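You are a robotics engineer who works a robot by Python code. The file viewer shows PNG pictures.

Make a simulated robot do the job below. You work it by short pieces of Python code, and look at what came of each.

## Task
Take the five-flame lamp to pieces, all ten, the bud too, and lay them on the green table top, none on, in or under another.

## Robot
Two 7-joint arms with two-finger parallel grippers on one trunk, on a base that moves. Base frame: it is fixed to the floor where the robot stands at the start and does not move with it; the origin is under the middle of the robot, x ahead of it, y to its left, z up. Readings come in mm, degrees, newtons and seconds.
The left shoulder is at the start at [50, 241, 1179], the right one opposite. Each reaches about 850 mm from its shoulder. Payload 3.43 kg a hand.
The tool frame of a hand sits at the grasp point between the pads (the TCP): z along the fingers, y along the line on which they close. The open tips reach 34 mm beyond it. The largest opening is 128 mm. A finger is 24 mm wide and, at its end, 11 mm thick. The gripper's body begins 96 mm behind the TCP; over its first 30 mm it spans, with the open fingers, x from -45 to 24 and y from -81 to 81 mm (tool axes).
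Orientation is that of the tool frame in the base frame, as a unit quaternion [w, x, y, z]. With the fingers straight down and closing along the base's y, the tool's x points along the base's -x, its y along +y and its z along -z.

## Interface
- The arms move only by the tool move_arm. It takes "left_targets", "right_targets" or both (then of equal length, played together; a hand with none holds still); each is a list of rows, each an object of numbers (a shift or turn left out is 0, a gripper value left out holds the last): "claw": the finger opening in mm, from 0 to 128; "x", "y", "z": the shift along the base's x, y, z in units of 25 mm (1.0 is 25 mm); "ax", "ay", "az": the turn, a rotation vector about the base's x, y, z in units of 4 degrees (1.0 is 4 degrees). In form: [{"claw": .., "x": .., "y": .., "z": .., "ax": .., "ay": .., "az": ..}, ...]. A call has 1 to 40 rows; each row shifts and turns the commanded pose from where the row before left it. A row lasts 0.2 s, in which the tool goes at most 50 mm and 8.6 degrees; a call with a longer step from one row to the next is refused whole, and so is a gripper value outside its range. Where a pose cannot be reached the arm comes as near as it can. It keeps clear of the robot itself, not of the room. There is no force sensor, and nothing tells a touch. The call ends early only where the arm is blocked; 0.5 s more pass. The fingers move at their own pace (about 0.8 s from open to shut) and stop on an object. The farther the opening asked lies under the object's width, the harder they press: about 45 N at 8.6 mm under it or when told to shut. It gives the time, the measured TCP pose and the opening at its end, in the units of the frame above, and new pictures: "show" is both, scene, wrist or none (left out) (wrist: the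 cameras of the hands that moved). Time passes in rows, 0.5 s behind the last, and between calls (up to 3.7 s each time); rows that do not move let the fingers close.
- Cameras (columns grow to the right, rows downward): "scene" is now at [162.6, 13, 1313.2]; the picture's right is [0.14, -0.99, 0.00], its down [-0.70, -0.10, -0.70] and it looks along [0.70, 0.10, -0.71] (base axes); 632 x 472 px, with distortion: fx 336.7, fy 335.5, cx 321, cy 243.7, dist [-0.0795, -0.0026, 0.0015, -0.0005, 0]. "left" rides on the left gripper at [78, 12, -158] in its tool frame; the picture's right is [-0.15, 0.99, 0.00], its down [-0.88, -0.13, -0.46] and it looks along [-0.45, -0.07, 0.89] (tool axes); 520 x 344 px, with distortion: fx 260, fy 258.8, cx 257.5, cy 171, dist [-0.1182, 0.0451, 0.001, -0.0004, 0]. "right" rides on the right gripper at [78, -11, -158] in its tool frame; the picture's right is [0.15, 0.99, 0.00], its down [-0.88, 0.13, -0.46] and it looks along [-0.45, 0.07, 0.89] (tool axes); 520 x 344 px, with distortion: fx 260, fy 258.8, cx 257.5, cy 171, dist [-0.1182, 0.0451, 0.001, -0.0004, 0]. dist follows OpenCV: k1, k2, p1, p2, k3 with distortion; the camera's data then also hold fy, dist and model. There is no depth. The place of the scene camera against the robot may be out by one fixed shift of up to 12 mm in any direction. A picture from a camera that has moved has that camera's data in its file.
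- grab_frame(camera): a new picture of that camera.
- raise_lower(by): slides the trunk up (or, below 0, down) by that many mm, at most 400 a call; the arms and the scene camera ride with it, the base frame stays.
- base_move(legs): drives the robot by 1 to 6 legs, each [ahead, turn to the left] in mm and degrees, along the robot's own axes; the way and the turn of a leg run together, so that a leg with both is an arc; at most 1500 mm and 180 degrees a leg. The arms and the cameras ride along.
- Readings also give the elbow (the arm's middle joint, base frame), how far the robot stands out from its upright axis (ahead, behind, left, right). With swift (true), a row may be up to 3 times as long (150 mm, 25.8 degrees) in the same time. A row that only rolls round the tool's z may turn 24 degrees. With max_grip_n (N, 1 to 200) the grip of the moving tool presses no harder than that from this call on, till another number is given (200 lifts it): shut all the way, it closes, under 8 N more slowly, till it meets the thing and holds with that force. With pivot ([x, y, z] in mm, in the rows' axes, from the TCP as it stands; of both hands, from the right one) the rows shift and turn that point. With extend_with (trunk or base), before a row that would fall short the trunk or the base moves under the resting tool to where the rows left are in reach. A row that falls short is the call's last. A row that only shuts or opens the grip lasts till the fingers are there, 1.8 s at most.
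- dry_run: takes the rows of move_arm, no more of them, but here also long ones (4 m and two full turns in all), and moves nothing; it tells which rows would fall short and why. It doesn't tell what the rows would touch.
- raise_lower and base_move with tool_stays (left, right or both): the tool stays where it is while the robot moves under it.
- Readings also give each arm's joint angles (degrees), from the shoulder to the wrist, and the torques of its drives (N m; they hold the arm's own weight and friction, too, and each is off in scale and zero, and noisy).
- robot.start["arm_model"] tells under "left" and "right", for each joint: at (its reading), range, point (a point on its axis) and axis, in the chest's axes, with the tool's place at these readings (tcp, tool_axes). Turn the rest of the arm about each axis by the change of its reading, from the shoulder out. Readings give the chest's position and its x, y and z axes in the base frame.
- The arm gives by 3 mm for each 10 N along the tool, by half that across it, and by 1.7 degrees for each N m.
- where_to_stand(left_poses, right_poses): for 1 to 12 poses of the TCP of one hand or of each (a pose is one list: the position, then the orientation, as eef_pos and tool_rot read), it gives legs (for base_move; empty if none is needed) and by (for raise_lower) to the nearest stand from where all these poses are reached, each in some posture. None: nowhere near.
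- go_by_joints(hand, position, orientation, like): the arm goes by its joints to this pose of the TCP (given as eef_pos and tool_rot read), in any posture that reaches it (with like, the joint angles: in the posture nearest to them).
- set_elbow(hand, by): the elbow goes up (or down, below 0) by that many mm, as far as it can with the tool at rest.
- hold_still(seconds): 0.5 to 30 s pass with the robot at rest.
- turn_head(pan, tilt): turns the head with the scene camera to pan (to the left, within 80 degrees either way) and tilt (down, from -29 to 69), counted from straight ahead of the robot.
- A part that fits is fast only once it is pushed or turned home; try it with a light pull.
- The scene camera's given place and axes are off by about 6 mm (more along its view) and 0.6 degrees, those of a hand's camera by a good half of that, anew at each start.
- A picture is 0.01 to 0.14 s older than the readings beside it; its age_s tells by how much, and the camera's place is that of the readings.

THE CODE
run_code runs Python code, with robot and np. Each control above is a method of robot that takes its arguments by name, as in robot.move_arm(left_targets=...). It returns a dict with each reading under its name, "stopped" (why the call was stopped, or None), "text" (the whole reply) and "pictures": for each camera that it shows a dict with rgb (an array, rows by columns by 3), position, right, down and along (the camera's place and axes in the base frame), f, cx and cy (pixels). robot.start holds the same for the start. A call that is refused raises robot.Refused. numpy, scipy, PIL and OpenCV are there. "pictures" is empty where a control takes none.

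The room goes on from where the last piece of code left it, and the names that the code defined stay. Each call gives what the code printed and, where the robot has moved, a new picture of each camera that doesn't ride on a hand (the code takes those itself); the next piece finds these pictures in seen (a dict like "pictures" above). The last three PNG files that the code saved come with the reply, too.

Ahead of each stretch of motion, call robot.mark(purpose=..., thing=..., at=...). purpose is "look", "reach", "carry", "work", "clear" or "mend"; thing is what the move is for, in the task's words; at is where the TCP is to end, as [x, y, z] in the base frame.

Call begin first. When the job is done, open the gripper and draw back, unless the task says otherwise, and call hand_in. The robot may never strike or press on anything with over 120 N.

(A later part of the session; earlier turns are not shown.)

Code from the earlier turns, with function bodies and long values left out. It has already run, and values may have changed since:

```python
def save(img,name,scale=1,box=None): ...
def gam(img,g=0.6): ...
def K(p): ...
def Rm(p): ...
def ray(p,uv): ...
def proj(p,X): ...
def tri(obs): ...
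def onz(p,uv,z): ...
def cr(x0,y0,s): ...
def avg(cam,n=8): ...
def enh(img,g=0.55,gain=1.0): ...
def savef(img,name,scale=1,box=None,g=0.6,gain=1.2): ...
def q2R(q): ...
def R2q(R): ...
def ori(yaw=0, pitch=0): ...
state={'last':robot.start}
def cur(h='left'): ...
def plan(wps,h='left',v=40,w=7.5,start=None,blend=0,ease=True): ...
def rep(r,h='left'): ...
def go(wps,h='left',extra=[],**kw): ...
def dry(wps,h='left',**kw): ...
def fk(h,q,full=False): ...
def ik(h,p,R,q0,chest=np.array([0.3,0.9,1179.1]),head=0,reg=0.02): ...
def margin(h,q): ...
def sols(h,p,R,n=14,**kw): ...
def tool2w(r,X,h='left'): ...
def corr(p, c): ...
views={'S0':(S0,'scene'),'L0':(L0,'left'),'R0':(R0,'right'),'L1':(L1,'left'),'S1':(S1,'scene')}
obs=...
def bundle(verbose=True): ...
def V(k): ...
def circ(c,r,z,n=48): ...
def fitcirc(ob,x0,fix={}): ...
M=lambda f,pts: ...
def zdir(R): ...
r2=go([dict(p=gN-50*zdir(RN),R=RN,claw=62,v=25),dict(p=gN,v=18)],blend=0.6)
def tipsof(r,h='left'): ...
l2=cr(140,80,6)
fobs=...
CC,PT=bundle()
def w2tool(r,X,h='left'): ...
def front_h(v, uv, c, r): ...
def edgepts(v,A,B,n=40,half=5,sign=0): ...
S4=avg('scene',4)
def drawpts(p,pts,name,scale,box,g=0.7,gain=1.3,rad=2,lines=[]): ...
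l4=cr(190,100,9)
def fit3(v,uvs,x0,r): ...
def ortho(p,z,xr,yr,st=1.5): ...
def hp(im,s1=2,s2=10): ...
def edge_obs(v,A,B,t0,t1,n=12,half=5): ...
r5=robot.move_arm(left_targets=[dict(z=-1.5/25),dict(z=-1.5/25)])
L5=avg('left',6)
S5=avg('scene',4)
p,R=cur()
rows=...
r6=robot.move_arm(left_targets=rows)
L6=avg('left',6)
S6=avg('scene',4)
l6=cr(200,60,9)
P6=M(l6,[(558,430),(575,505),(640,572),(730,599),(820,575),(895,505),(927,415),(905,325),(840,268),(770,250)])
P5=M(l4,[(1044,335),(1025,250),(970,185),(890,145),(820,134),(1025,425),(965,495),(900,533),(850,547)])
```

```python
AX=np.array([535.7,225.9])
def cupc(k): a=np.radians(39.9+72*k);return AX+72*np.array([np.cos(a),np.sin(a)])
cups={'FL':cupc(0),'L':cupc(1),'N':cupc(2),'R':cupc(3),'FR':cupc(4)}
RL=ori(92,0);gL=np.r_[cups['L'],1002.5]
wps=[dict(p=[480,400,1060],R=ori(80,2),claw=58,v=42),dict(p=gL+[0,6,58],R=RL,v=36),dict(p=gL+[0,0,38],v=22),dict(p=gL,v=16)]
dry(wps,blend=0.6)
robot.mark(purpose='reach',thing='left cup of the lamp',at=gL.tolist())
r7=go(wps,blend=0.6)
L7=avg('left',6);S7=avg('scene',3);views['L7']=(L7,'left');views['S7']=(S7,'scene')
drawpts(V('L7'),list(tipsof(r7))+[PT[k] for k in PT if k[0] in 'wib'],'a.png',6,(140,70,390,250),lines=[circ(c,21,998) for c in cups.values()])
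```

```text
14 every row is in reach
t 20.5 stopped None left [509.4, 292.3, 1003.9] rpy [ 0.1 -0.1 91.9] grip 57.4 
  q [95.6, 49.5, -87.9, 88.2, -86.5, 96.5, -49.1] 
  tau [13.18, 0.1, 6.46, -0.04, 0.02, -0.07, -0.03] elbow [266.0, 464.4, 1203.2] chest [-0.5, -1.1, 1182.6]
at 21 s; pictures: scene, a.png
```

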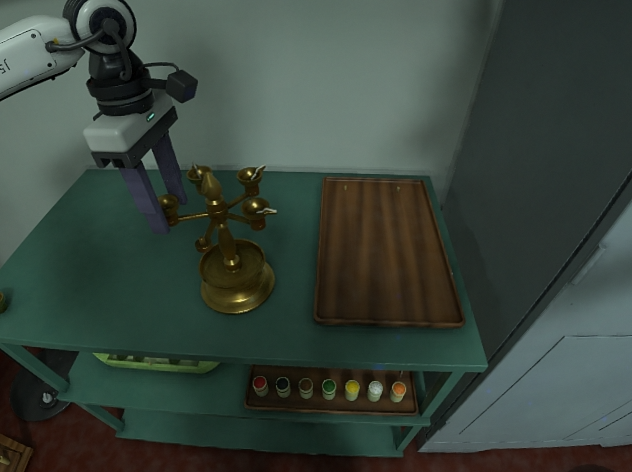

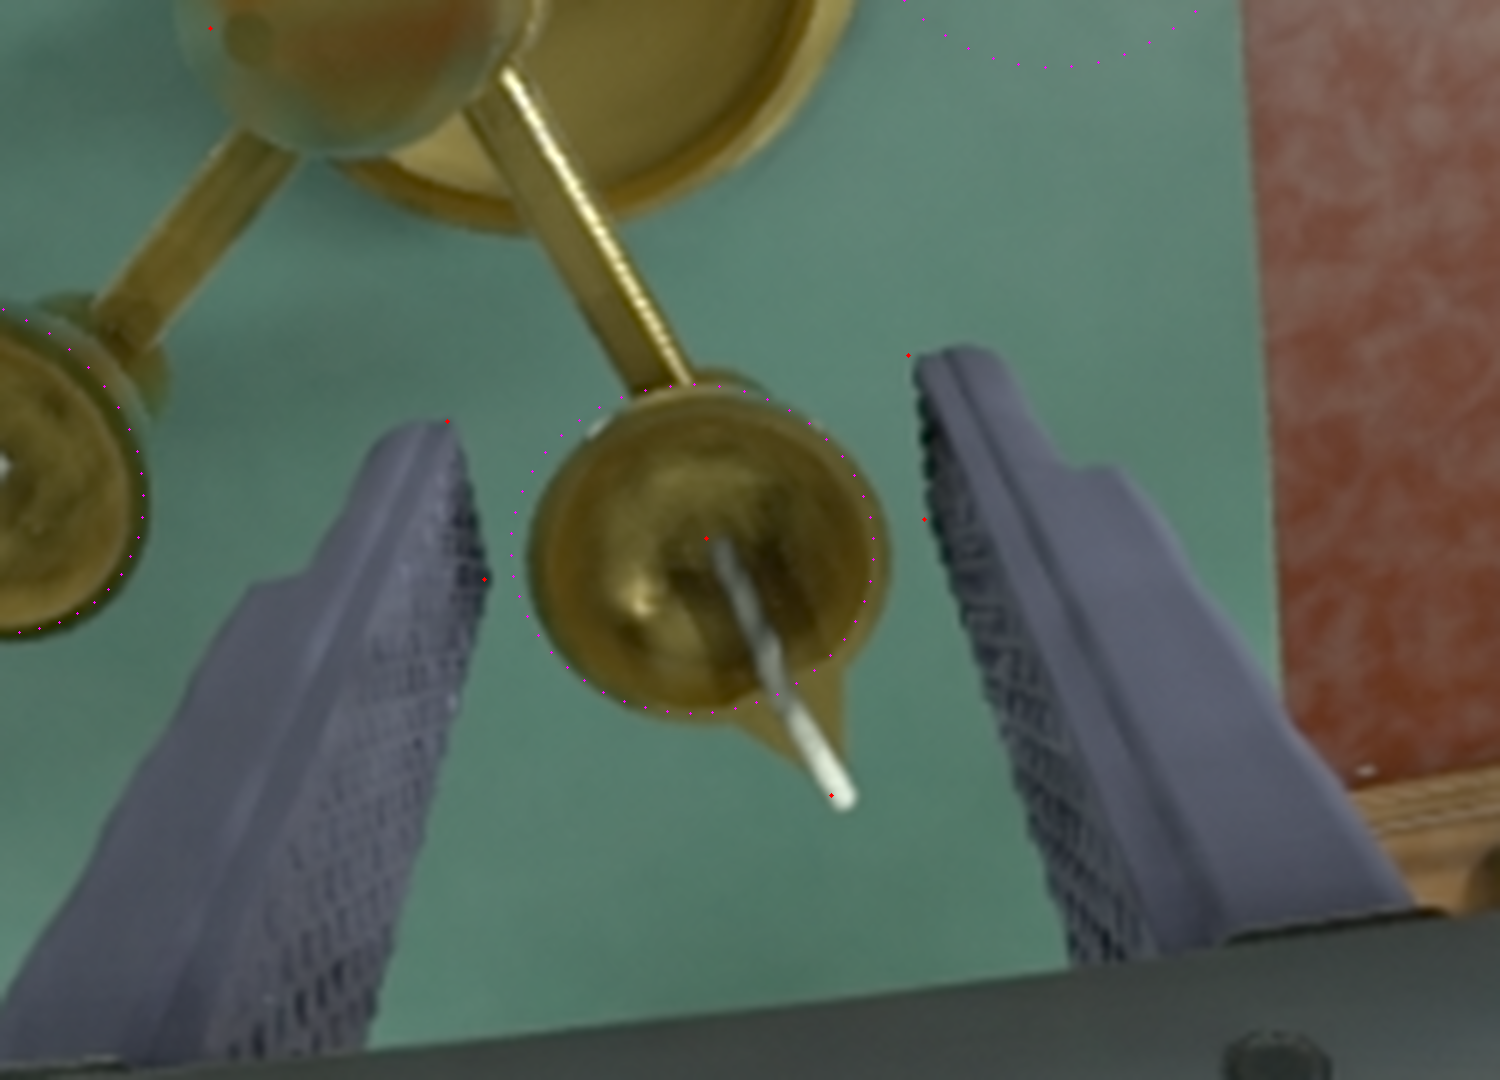

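```python
l7=cr(140,70,6)
obs['wL']['L7']=l7(842,797);obs['iL']['L7']=l7(722,545);obs['bud']['L7']=l7(250,40)
fobs+=[('L7',r7,1,-1,l7(452,423)),('L7',r7,-1,-1,l7(491,580)),('L7',r7,1,1,l7(912,360))]
for k in list(views):
    if k not in {v for o in obs.values() for v in o}|{f[0] for f in fobs}: globals().setdefault('spare',{})[k]=views.pop(k)
CC,PT=bundle()
views.update(spare)
c,e=fitcirc({'L7':M(l7,[(527,570),(548,655),(610,705),(690,723),(870,630),(890,555),(870,475),(810,415),(550,480)])},[508,292,998,21],{3:21});print(c,e,w2tool(r7,c[:3]))
c,e=fitcirc({'L2':M(l2,[(526,460),(560,540),(620,580),(700,596),(790,572),(850,515),(872,450),(850,380),(548,385)])},[464,220,1001,20],{3:21});print(c,e,w2tool(r2,c[:3]))
print(np.mean([PT[k] for k in PT if k[0]=='i'],0),np.mean([PT[k] for k in PT if k[0]=='w'],0))
```

```text
{'scene': array([ 4.9 , 10.96, -0.99, -0.35, -0.02,  0.13]), 'left': array([1.08, 3.27, 1.43, 0.57, 0.21, 0.05]), 'right': array([-0.37, -0.74,  0.97,  0.06, -0.08, -0.03])} [-0.53  1.29 -2.25]
wL [ 494.8  325.2 1002.4]
wN [ 428.1  219.1 1000.4]
wR [ 508.8  122.  1001.2]
wFL [ 615.3  293.8 1002.8]
wFR [ 624.8  168.6 1000.5]
iL [506.2 294.9 989.9]
iN [460.9 221.  988.6]
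iR [516.2 153.6 989.1]
iFL [591.7 273.6 989.9]
iFR [598.9 186.1 988.9]
bud [ 535.1  225.9 1041.4]
tNR [ 425.4 -236.   774.4]
tFL [883.  816.1 779.6]
pin1 [858.9  43.4 795.2]
pin2 [871.5 -91.2 794.7]
{('bud', 'S0'): [-1.0, 0.1], ('f-11', 'L1'): [0.2, 1.4], ('f-11', 'S2'): [0.2, 0.9]}
[ 507.3  292.1 1002.7   21. ] 0.7 [0.2 2.1 1.2]
[463.3 221.4 998.8  21. ] 0.3 [-0.4  0.4 14.1]
[534.8 225.8 989.3] [ 534.4  225.7 1001.5]
at 21 s; pictures: none, as the robot has not moved
```

```python
DZ=186.8
def closerows(shift): 
    return [dict(x=shift[0]/25,y=shift[1]/25,z=shift[2]/25,claw=50),dict(claw=0)]
p,R=cur();sh=R.apply([0,1.9,0]);sh[2]=0
robot.mark(purpose='reach',thing='left cup of the lamp',at=(p+sh).tolist())
p1=p+sh;dest=np.array([478,598,p1[2]-DZ])
wps=[dict(p=p1+[0,0,12],v=7),dict(p=p1+[0,0,34],v=15),dict(p=p1+[-6,70,38],v=36),dict(p=dest+[0,-45,110],R=ori(68,0),v=46),dict(p=dest+[0,0,40],R=ori(65,0),v=36),dict(p=dest+[0,0,8],v=20),dict(p=dest,v=6)]
rows=plan(wps,start=(p1,R),blend=0.5)
print(robot.dry_run(left_targets=closerows(sh)+rows)['text'])
r=robot.move_arm(left_targets=closerows(sh),max_grip_n=7);rep(r)
if 38<r['left_grip_width']<44:
    robot.mark(purpose='carry',thing='left cup of the lamp',at=dest.tolist())
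    r8=robot.move_arm(left_targets=rows,show='wrist');state['last']=r8;rep(r8)
    L8=r8['pictures']['left'];savef(L8['rgb'].astype(float),'a.png',6,(140,70,390,250),g=0.7,gain=1.3)
```

```text
every row is in reach
t 23.2 stopped None left [505.8, 293.2, 1003.6] rpy [-0.  -0.2 91.9] grip 38.2 
  q [95.6, 49.9, -87.9, 89.0, -86.5, 96.5, -48.7] 
  tau [13.38, -0.49, 6.44, -0.31, 0.03, -0.02, -0.06] elbow [265.2, 463.9, 1203.9] chest [-0.6, -1.1, 1182.6]
t 26.7 stopped None left [477.5, 599.0, 817.3] rpy [ 0.1  0.2 65.5] grip 38.2 
  q [73.1, 62.4, -90.0, 48.3, -85.7, 73.8, -129.3] 
  tau [11.57, 4.47, 4.74, -0.35, 0.0, -0.03, -0.01] elbow [206.8, 507.4, 1138.3] chest [-1.5, -0.3, 1183.7]
at 27 s; pictures: scene, a.png
```

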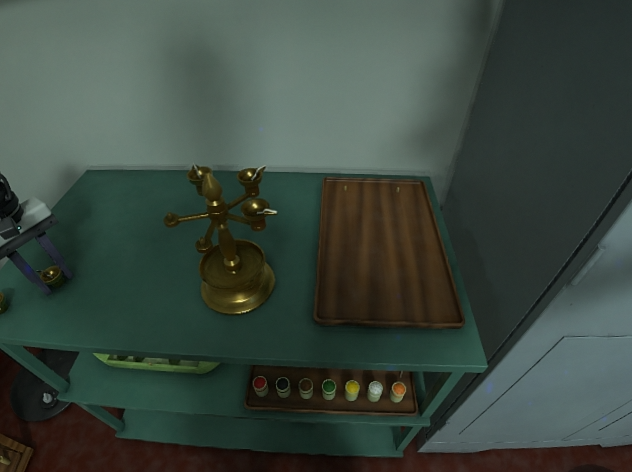

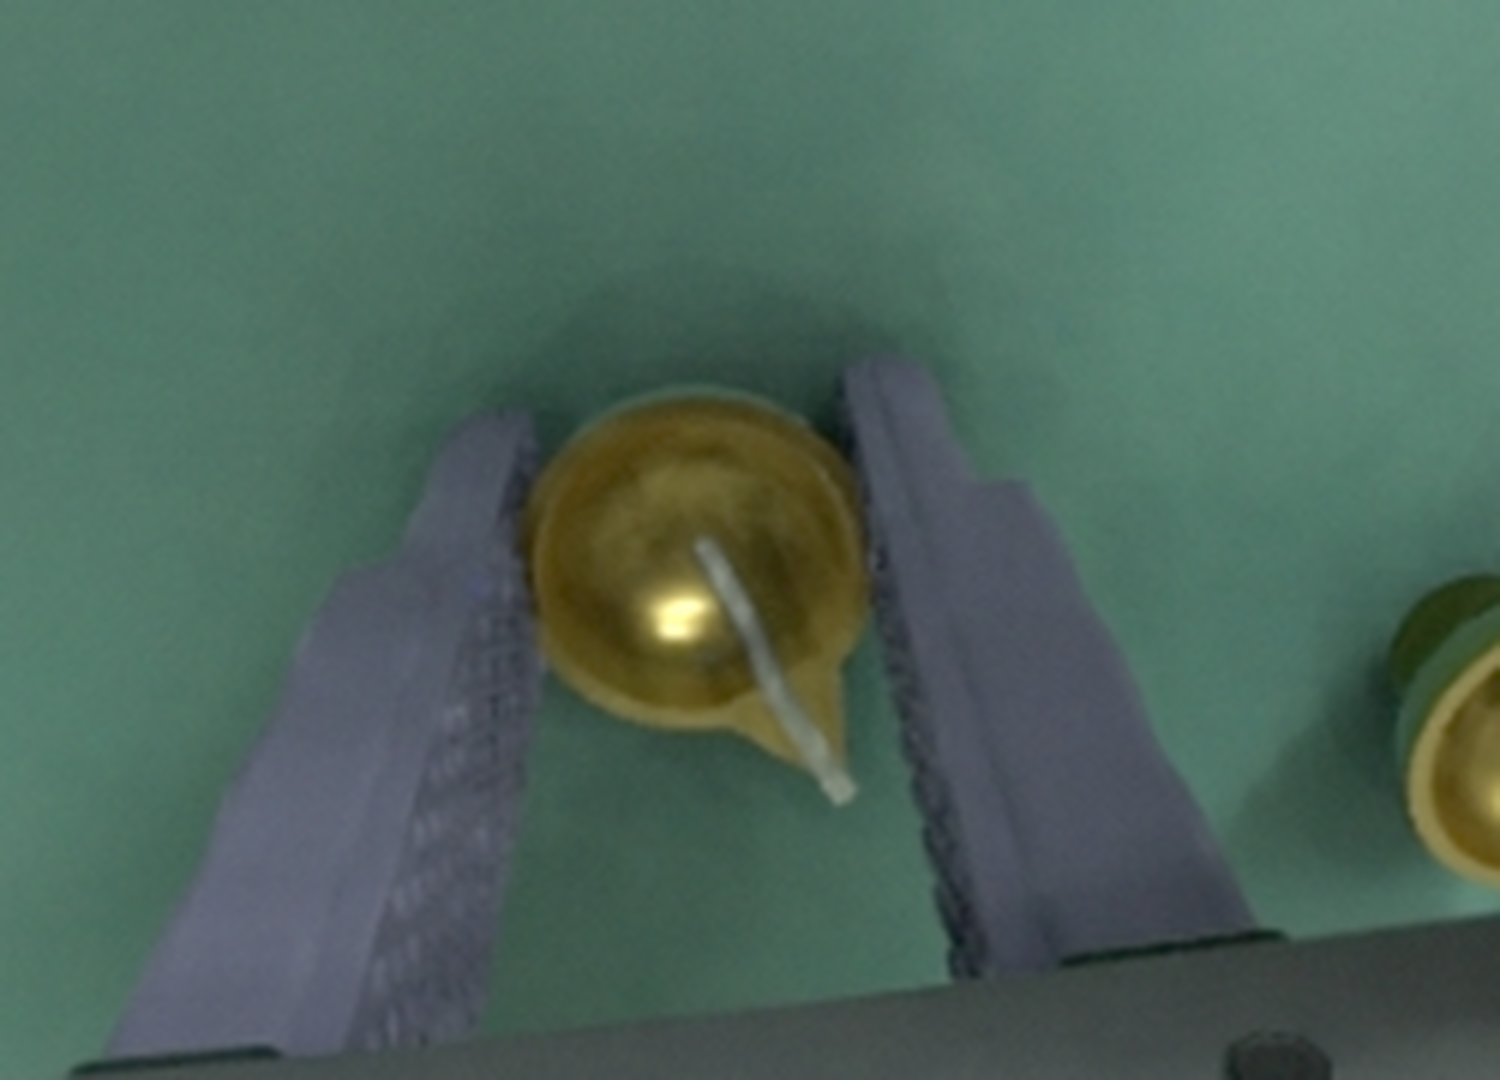

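```python
S8=avg('scene',5)
AX=np.array([534.9,225.9]);cups={'FL':cupc(0),'L':cupc(1),'N':cupc(2),'R':cupc(3),'FR':cupc(4)}
def release(op=56,thing=''):
    p,R=cur();robot.mark(purpose='clear',thing=thing,at=(p+[0,0,50]).tolist())
    r=robot.move_arm(left_targets=[dict(claw=op)]+plan([dict(p=p+[0,0,14],v=12),dict(p=p+[0,0,48],v=30)]));state['last']=r;return r
p,R=cur()
RR=ori(70,0);gR=np.r_[cups['R'],1002.5]
wps=[dict(p=p+[0,0,14],v=12),dict(p=p+[0,-4,60],v=30),dict(p=[460,330,1050],R=ori(68,0),v=46),dict(p=[465,200,1068],R=RR,v=44),dict(p=gR+[-4,3,56],v=30),dict(p=gR+[0,0,38],v=20),dict(p=gR,v=16)]
rows=[dict(claw=57)]+plan(wps,blend=0.5)
print(robot.dry_run(left_targets=rows)['text'])
robot.mark(purpose='clear',thing='left cup of the lamp',at=(p+[0,0,50]).tolist())
r=robot.move_arm(left_targets=rows[:1],max_grip_n=30)
robot.mark(purpose='reach',thing='right cup of the lamp',at=gR.tolist())
r9_=robot.move_arm(left_targets=rows[1:]);state['last']=r9_;rep(r9_)
L9=avg('left',5);S9=avg('scene',5);views['L9']=(L9,'left');views['S9']=(S9,'scene')
drawpts(V('L9'),list(tipsof(r9_))+[PT[k] for k in PT if k[0] in 'wib'],'a.png',6,(140,70,390,250),lines=[circ(c,21,999.5) for c in cups.values()])
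savef(np.hstack([S8['rgb'][245:315,20:90],S9['rgb'][245:315,20:90]]),'b.png',10,None,g=0.7,gain=2)
```

```text
every row is in reach
t 31.8 stopped None left [517.7, 155.4, 1003.2] rpy [-0.3 -0.2 69.6] grip 57.3 
  q [96.0, 31.0, -88.5, 84.7, -85.6, 95.0, -56.4] 
  tau [14.32, 0.39, 6.42, -0.3, 0.0, -0.08, -0.01] elbow [325.0, 382.9, 1210.9] chest [0.0, 0.0, 1181.0]
at 32 s; pictures: scene, a.png, b.png
```

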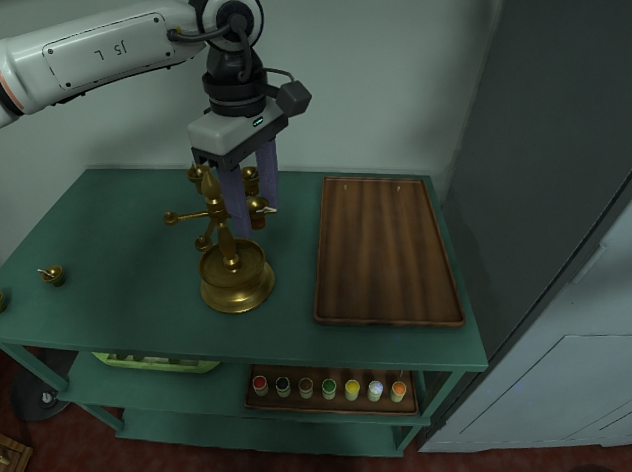

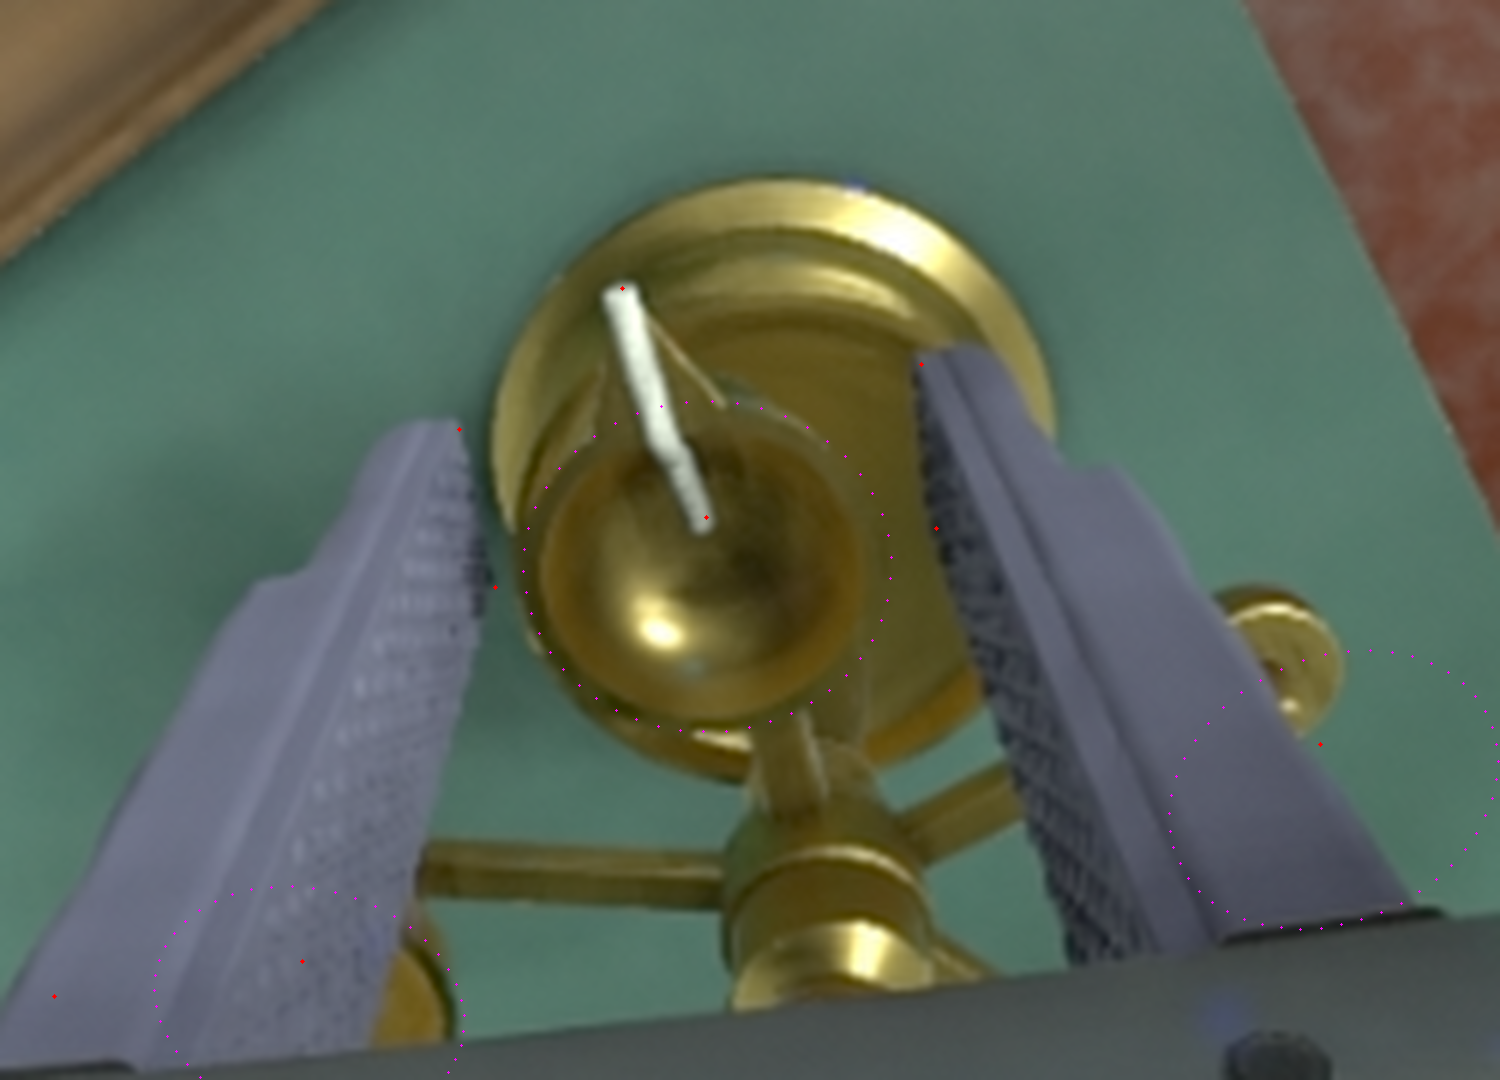

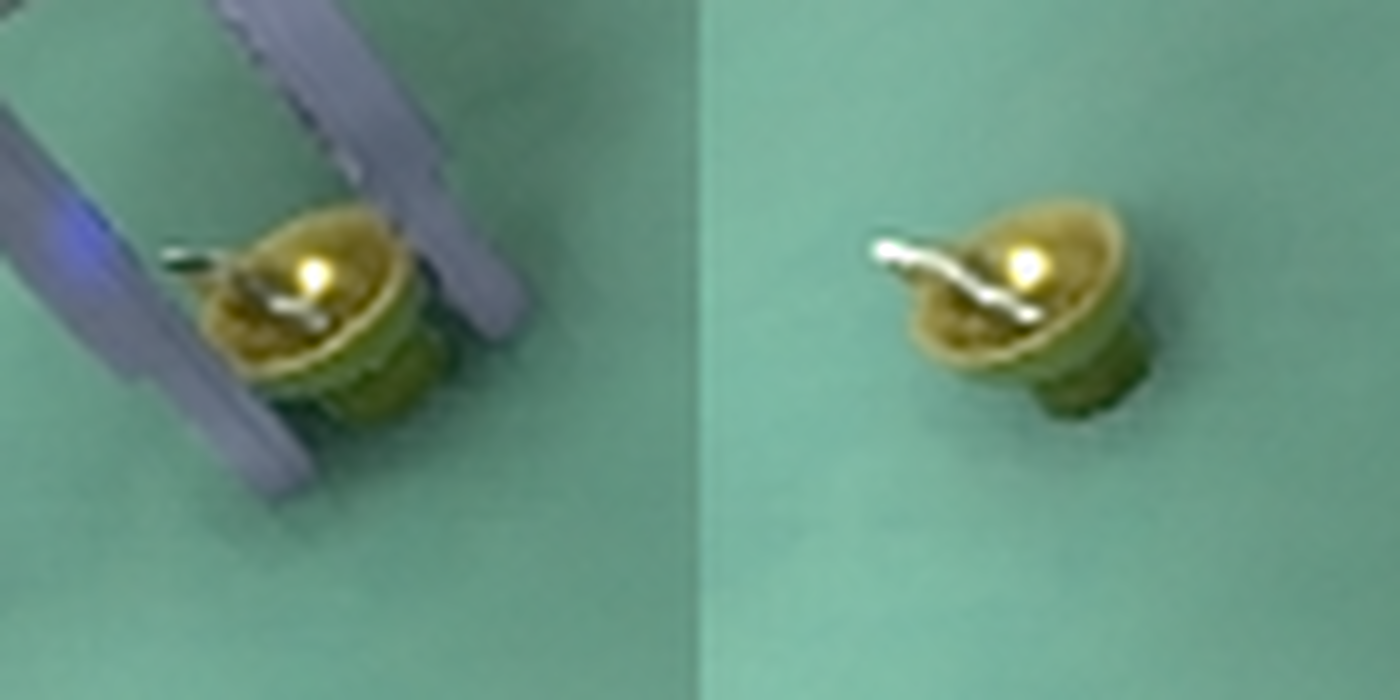

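```python
p,R=cur();sh=R.apply([0,0.5,0]);sh[2]=0
p1=p+sh;dest=np.array([402,585,p1[2]-DZ])
wps=[dict(p=p1+[0,0,12],v=7),dict(p=p1+[0,0,36],v=15),dict(p=[455,185,p1[2]+42],v=36),dict(p=[435,330,p1[2]+25],v=46),dict(p=dest+[3,-45,100],R=ori(62,0),v=46),dict(p=dest+[0,0,40],R=ori(60,0),v=36),dict(p=dest+[0,0,8],v=20),dict(p=dest,v=6)]
rows=plan(wps,start=(p1,R),blend=0.5)
t=robot.dry_run(left_targets=closerows(sh)+rows)['text'];print(t);assert 'every row' in t
r=robot.move_arm(left_targets=closerows(sh),max_grip_n=7);rep(r)
if 36<r['left_grip_width']<44:
    robot.mark(purpose='carry',thing='right cup of the lamp',at=dest.tolist())
    r10=robot.move_arm(left_targets=rows,show='wrist');state['last']=r10;rep(r10)
    L10=r10['pictures']['left'];savef(L10['rgb'].astype(float),'a.png',3,None,g=0.7,gain=1.3)
```

```text
every row is in reach
t 34.2 stopped None left [515.0, 156.3, 1002.2] rpy [-0.3 -0.2 69.6] grip 41.0 
  q [96.0, 31.3, -88.4, 85.1, -85.6, 95.0, -56.2] 
  tau [14.67, -0.03, 6.27, -0.46, 0.01, -0.05, -0.07] elbow [323.3, 385.7, 1210.7] chest [0.0, 0.0, 1181.0]
t 38.4 stopped None left [400.9, 585.9, 814.1] rpy [ 0.5  0.4 60. ] grip 41.2 
  q [74.6, 78.8, -96.4, 74.2, -86.9, 69.0, -125.0] 
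  tau [8.26, 4.41, 6.29, -0.33, -0.07, 0.15, -0.07] elbow [129.7, 543.6, 1161.4] chest [-0.1, -1.7, 1184.0]
at 38 s; pictures: scene, a.png
```

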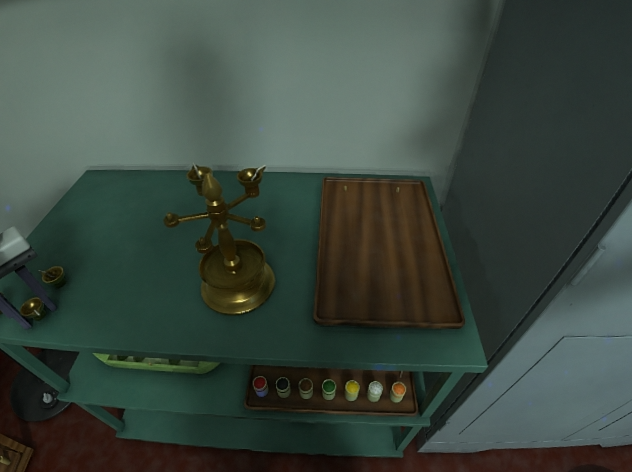

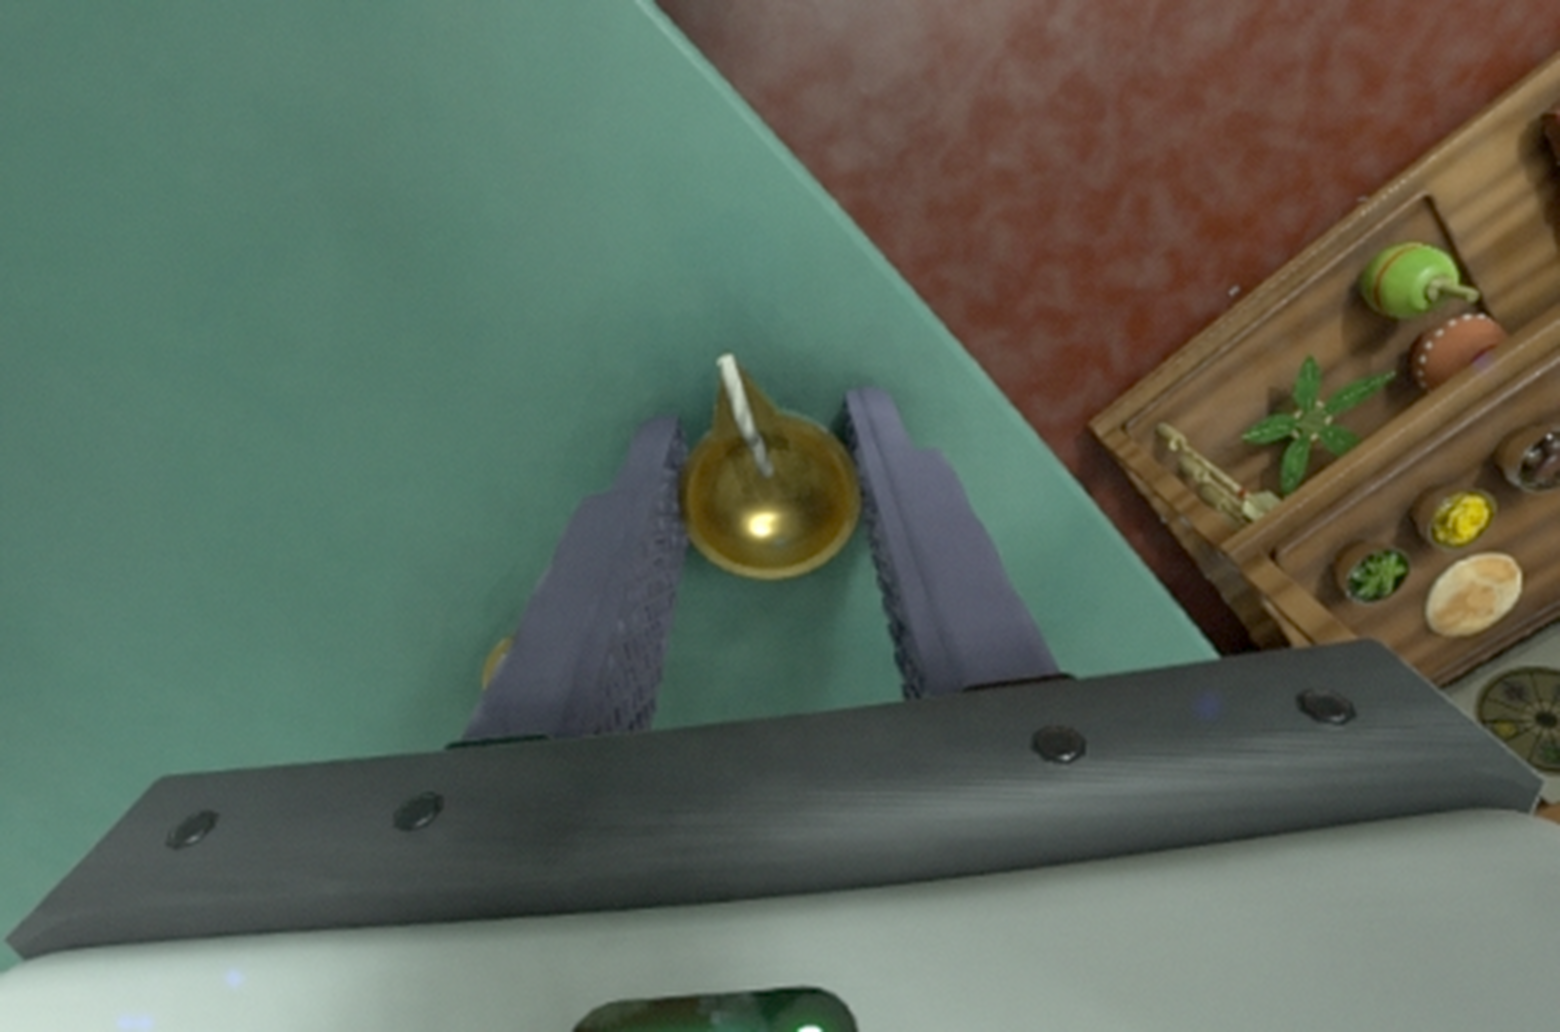

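```python
p,R=cur()
RF=ori(40,16);gF=np.r_[cups['FL'],999.]-5.5*zdir(RF)
wps=[dict(p=p+[0,0,14],v=12),dict(p=p+[2,-4,62],v=30),dict(p=[550,350,1050],R=ori(43,14),v=46),dict(p=gF-62*zdir(RF)+[0,6,0],R=RF,v=36),dict(p=gF-40*zdir(RF),v=20),dict(p=gF,v=15)]
rows=plan(wps,blend=0.5)
t=robot.dry_run(left_targets=rows)['text'];print(t);assert 'every row' in t
robot.mark(purpose='clear',thing='right cup of the lamp',at=(p+[0,0,50]).tolist())
r=robot.move_arm(left_targets=[dict(claw=57)],max_grip_n=30)
robot.mark(purpose='reach',thing='far left cup of the lamp',at=gF.tolist())
r11=robot.move_arm(left_targets=rows);state['last']=r11;rep(r11);print(gF)
L11=avg('left',5);views['L11']=(L11,'left')
def midline(r): return [tool2w(r,[x,0,z]) for x,z in [(0,z) for z in np.arange(-10,34,2.)]+[(x,5.5) for x in np.arange(-24,25,2.)]]
drawpts(V('L11'),list(tipsof(r11))+[PT[k] for k in PT if k[0] in 'wib'],'a.png',6,(140,70,390,250),lines=[circ(tool2w(r11,[0,0,5.5]),21,tool2w(r11,[0,0,5.5])[2])])
```

```text
every row is in reach
t 43.0 stopped None left [589.2, 270.4, 1004.8] rpy [ -0.2 -16.3  40.1] grip 57.0 
  q [96.8, 38.1, -91.1, 80.6, -101.3, 91.6, -98.2] 
  tau [15.25, 0.39, 6.55, -0.41, -0.34, -0.09, -0.04] elbow [302.6, 416.4, 1205.6] chest [0.3, -1.5, 1180.2]
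[ 589.   271.1 1004.3]
at 43 s; pictures: scene, a.png
```

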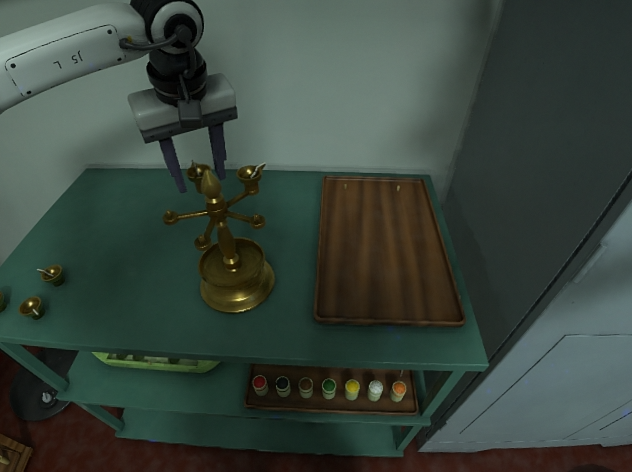

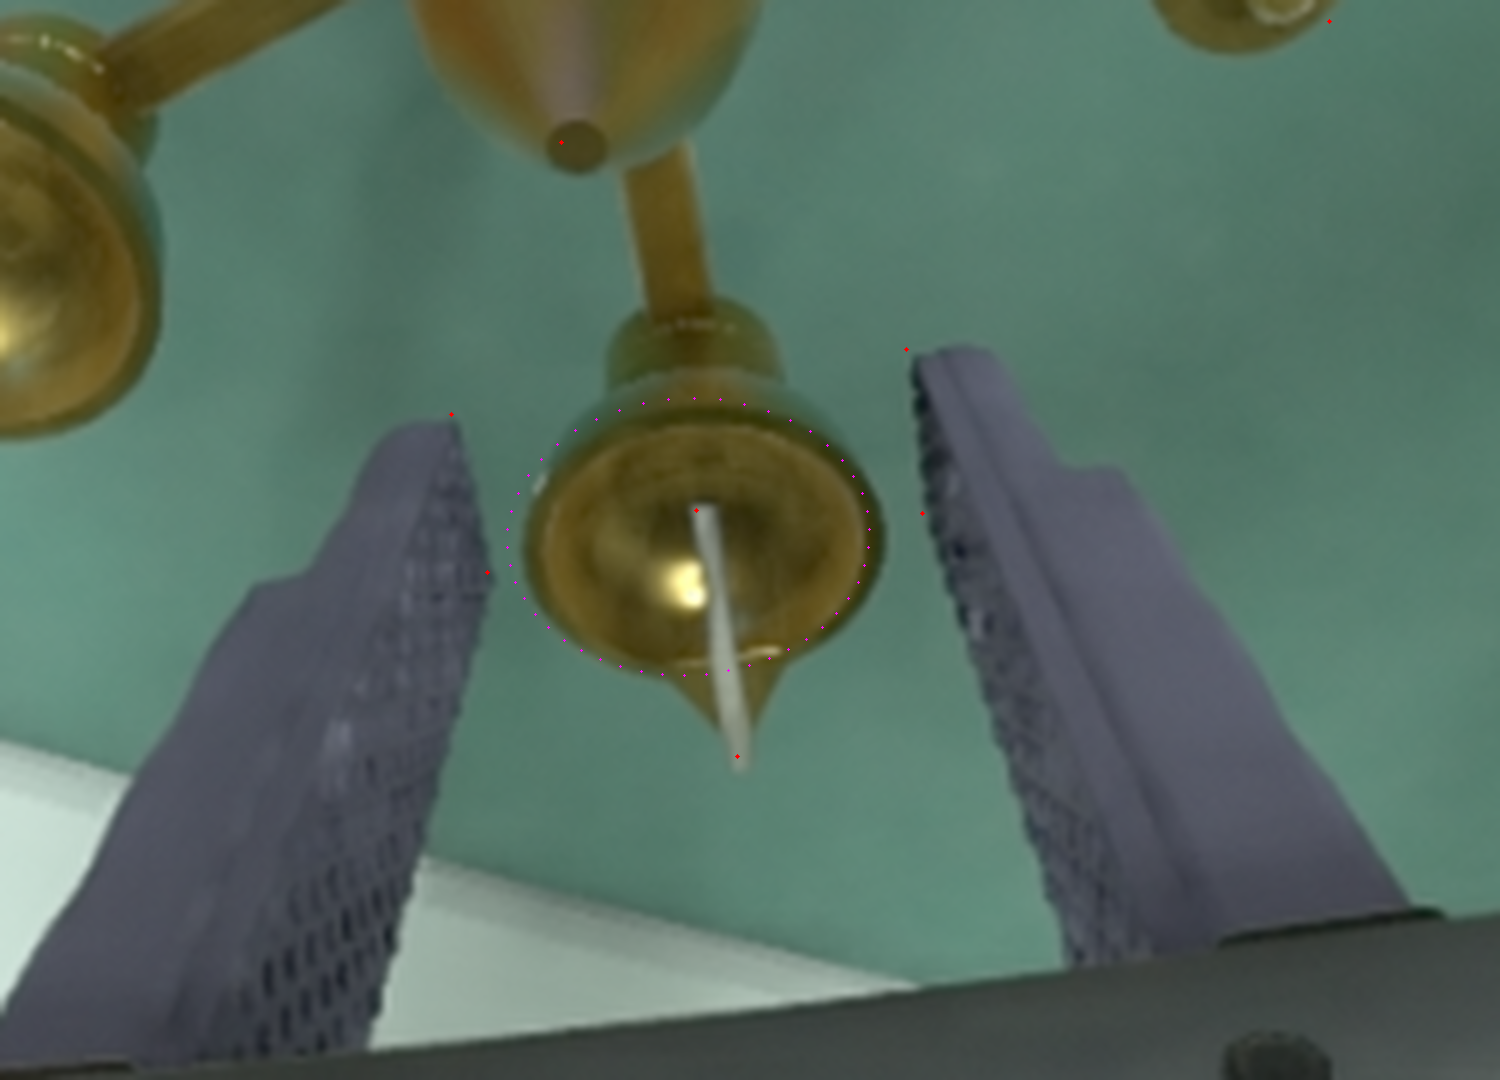

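```python
p,R=cur();sh=R.apply([0,0.8,0]);sh[2]=0
p1=p+sh;dest=np.array([476,688,p1[2]-DZ])
wps=[dict(p=p1+[0,0,12],v=7),dict(p=p1+[0,0,36],v=15),dict(p=[575,340,p1[2]+40],v=36),dict(p=dest+[12,-45,110],R=ori(45,16.3),v=46),dict(p=dest+[0,0,50],R=ori(46,16.3),v=36),dict(p=dest+[0,0,8],v=21),dict(p=dest,v=6)]
rows=plan(wps,start=(p1,R),blend=0.5)
t=robot.dry_run(left_targets=closerows(sh)+rows)['text'];print(t);assert 'every row' in t
r=robot.move_arm(left_targets=closerows(sh),max_grip_n=7);rep(r)
if 36<r['left_grip_width']<44:
    robot.mark(purpose='carry',thing='far left cup of the lamp',at=dest.tolist())
    r12=robot.move_arm(left_targets=rows,show='wrist');state['last']=r12;rep(r12)
    L12=r12['pictures']['left'];savef(L12['rgb'].astype(float),'a.png',3,None,g=0.7,gain=1.3)
```

```text
every row is in reach
t 45.2 stopped None left [588.4, 272.4, 1005.7] rpy [ -0.2 -16.3  40.1] grip 41.3 
  q [96.9, 38.3, -91.0, 80.7, -101.3, 91.7, -98.3] 
  tau [14.74, -0.28, 6.33, -0.62, -0.3, -0.11, -0.06] elbow [302.6, 416.4, 1205.6] chest [0.2, -1.5, 1180.1]
t 49.3 stopped None left [475.1, 686.8, 817.7] rpy [  0.1 -16.3  45.9] grip 41.3 
  q [72.5, 69.7, -94.3, 51.1, -90.1, 55.7, -149.9] 
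  tau [10.54, 5.16, 4.81, -0.84, -0.22, -0.28, -0.02] elbow [170.2, 523.5, 1142.7] chest [0.3, 0.2, 1183.2]
at 49 s; pictures: scene, a.png
```

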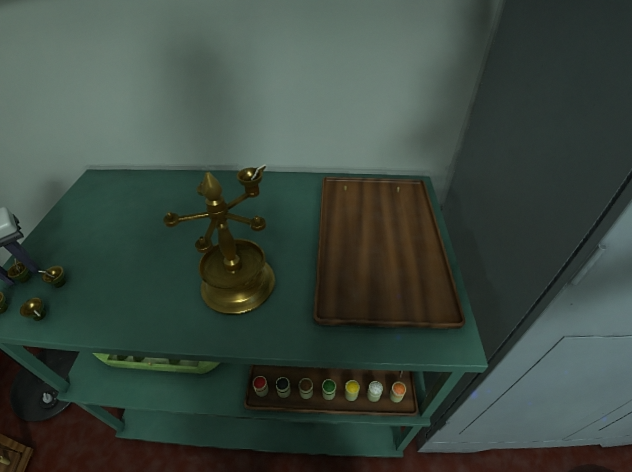

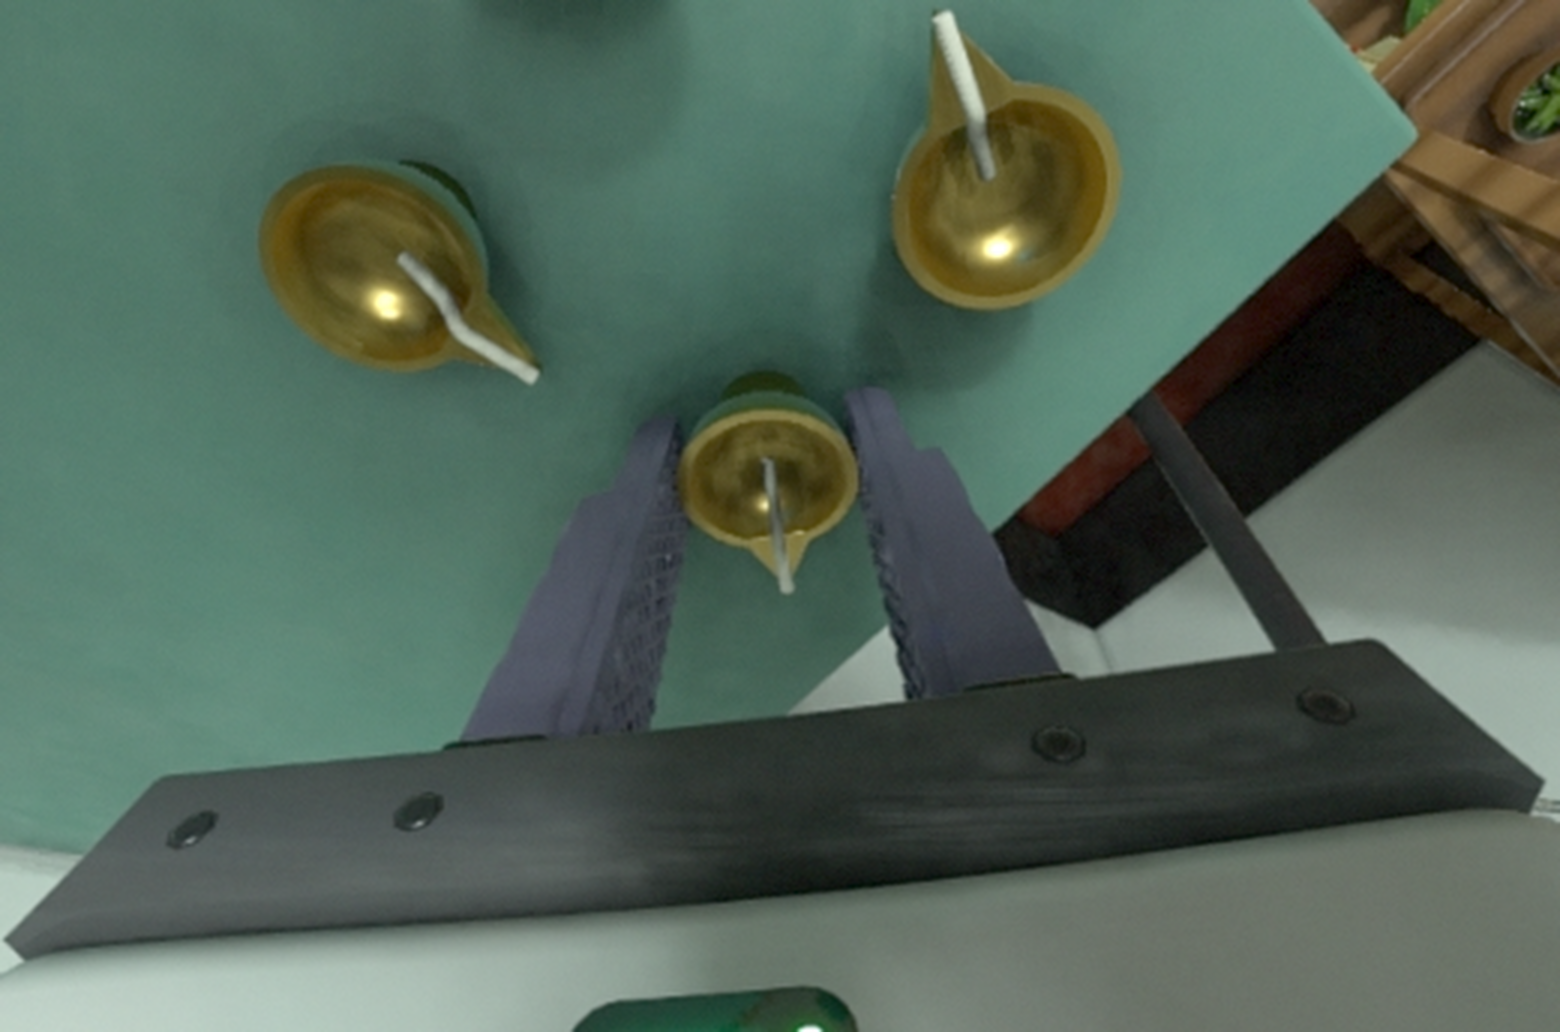

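```python
p,R=cur()
RG=ori(-12,22);gG=np.r_[cups['FR'],999.]-6.5*zdir(RG)
wps=[dict(p=p-14*zdir(R),v=12),dict(p=p-62*zdir(R)+[6,-4,0],v=30),dict(p=[585,340,1058],R=ori(8,21),v=46),dict(p=gG-64*zdir(RG)+[4,14,0],R=RG,v=40),dict(p=gG-40*zdir(RG),v=20),dict(p=gG,v=15)]
rows=plan(wps,blend=0.5)
t=robot.dry_run(left_targets=rows)['text'];print(t);assert 'every row' in t
robot.mark(purpose='clear',thing='far left cup of the lamp',at=(p+[0,0,50]).tolist())
r=robot.move_arm(left_targets=[dict(claw=57)],max_grip_n=30)
robot.mark(purpose='reach',thing='far right cup of the lamp',at=gG.tolist())
r13=robot.move_arm(left_targets=rows);state['last']=r13;rep(r13);print(gG)
L13=avg('left',5);views['L13']=(L13,'left')
drawpts(V('L13'),list(tipsof(r13))+[PT[k] for k in PT if k[0] in 'wib'],'a.png',6,(140,70,390,250),lines=[circ(tool2w(r13,[0,0,6.5]),21,tool2w(r13,[0,0,6.5])[2])])
savef(L13['rgb'],'b.png',3,None,g=0.7,gain=1.3)
```

```text
every row is in reach
t 54.4 stopped None left [593.6, 189.2, 1005.9] rpy [ -0.1 -21.9 -11.8] grip 57.5 
  q [94.9, 39.8, -89.1, 89.6, -99.9, 76.8, -140.8] 
  tau [14.62, 0.56, 7.07, -0.26, -0.32, -0.34, 0.0] elbow [301.8, 425.8, 1203.3] chest [1.0, -1.3, 1180.9]
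[ 593.5  188.1 1005. ]
at 54 s; pictures: scene, a.png, b.png
```

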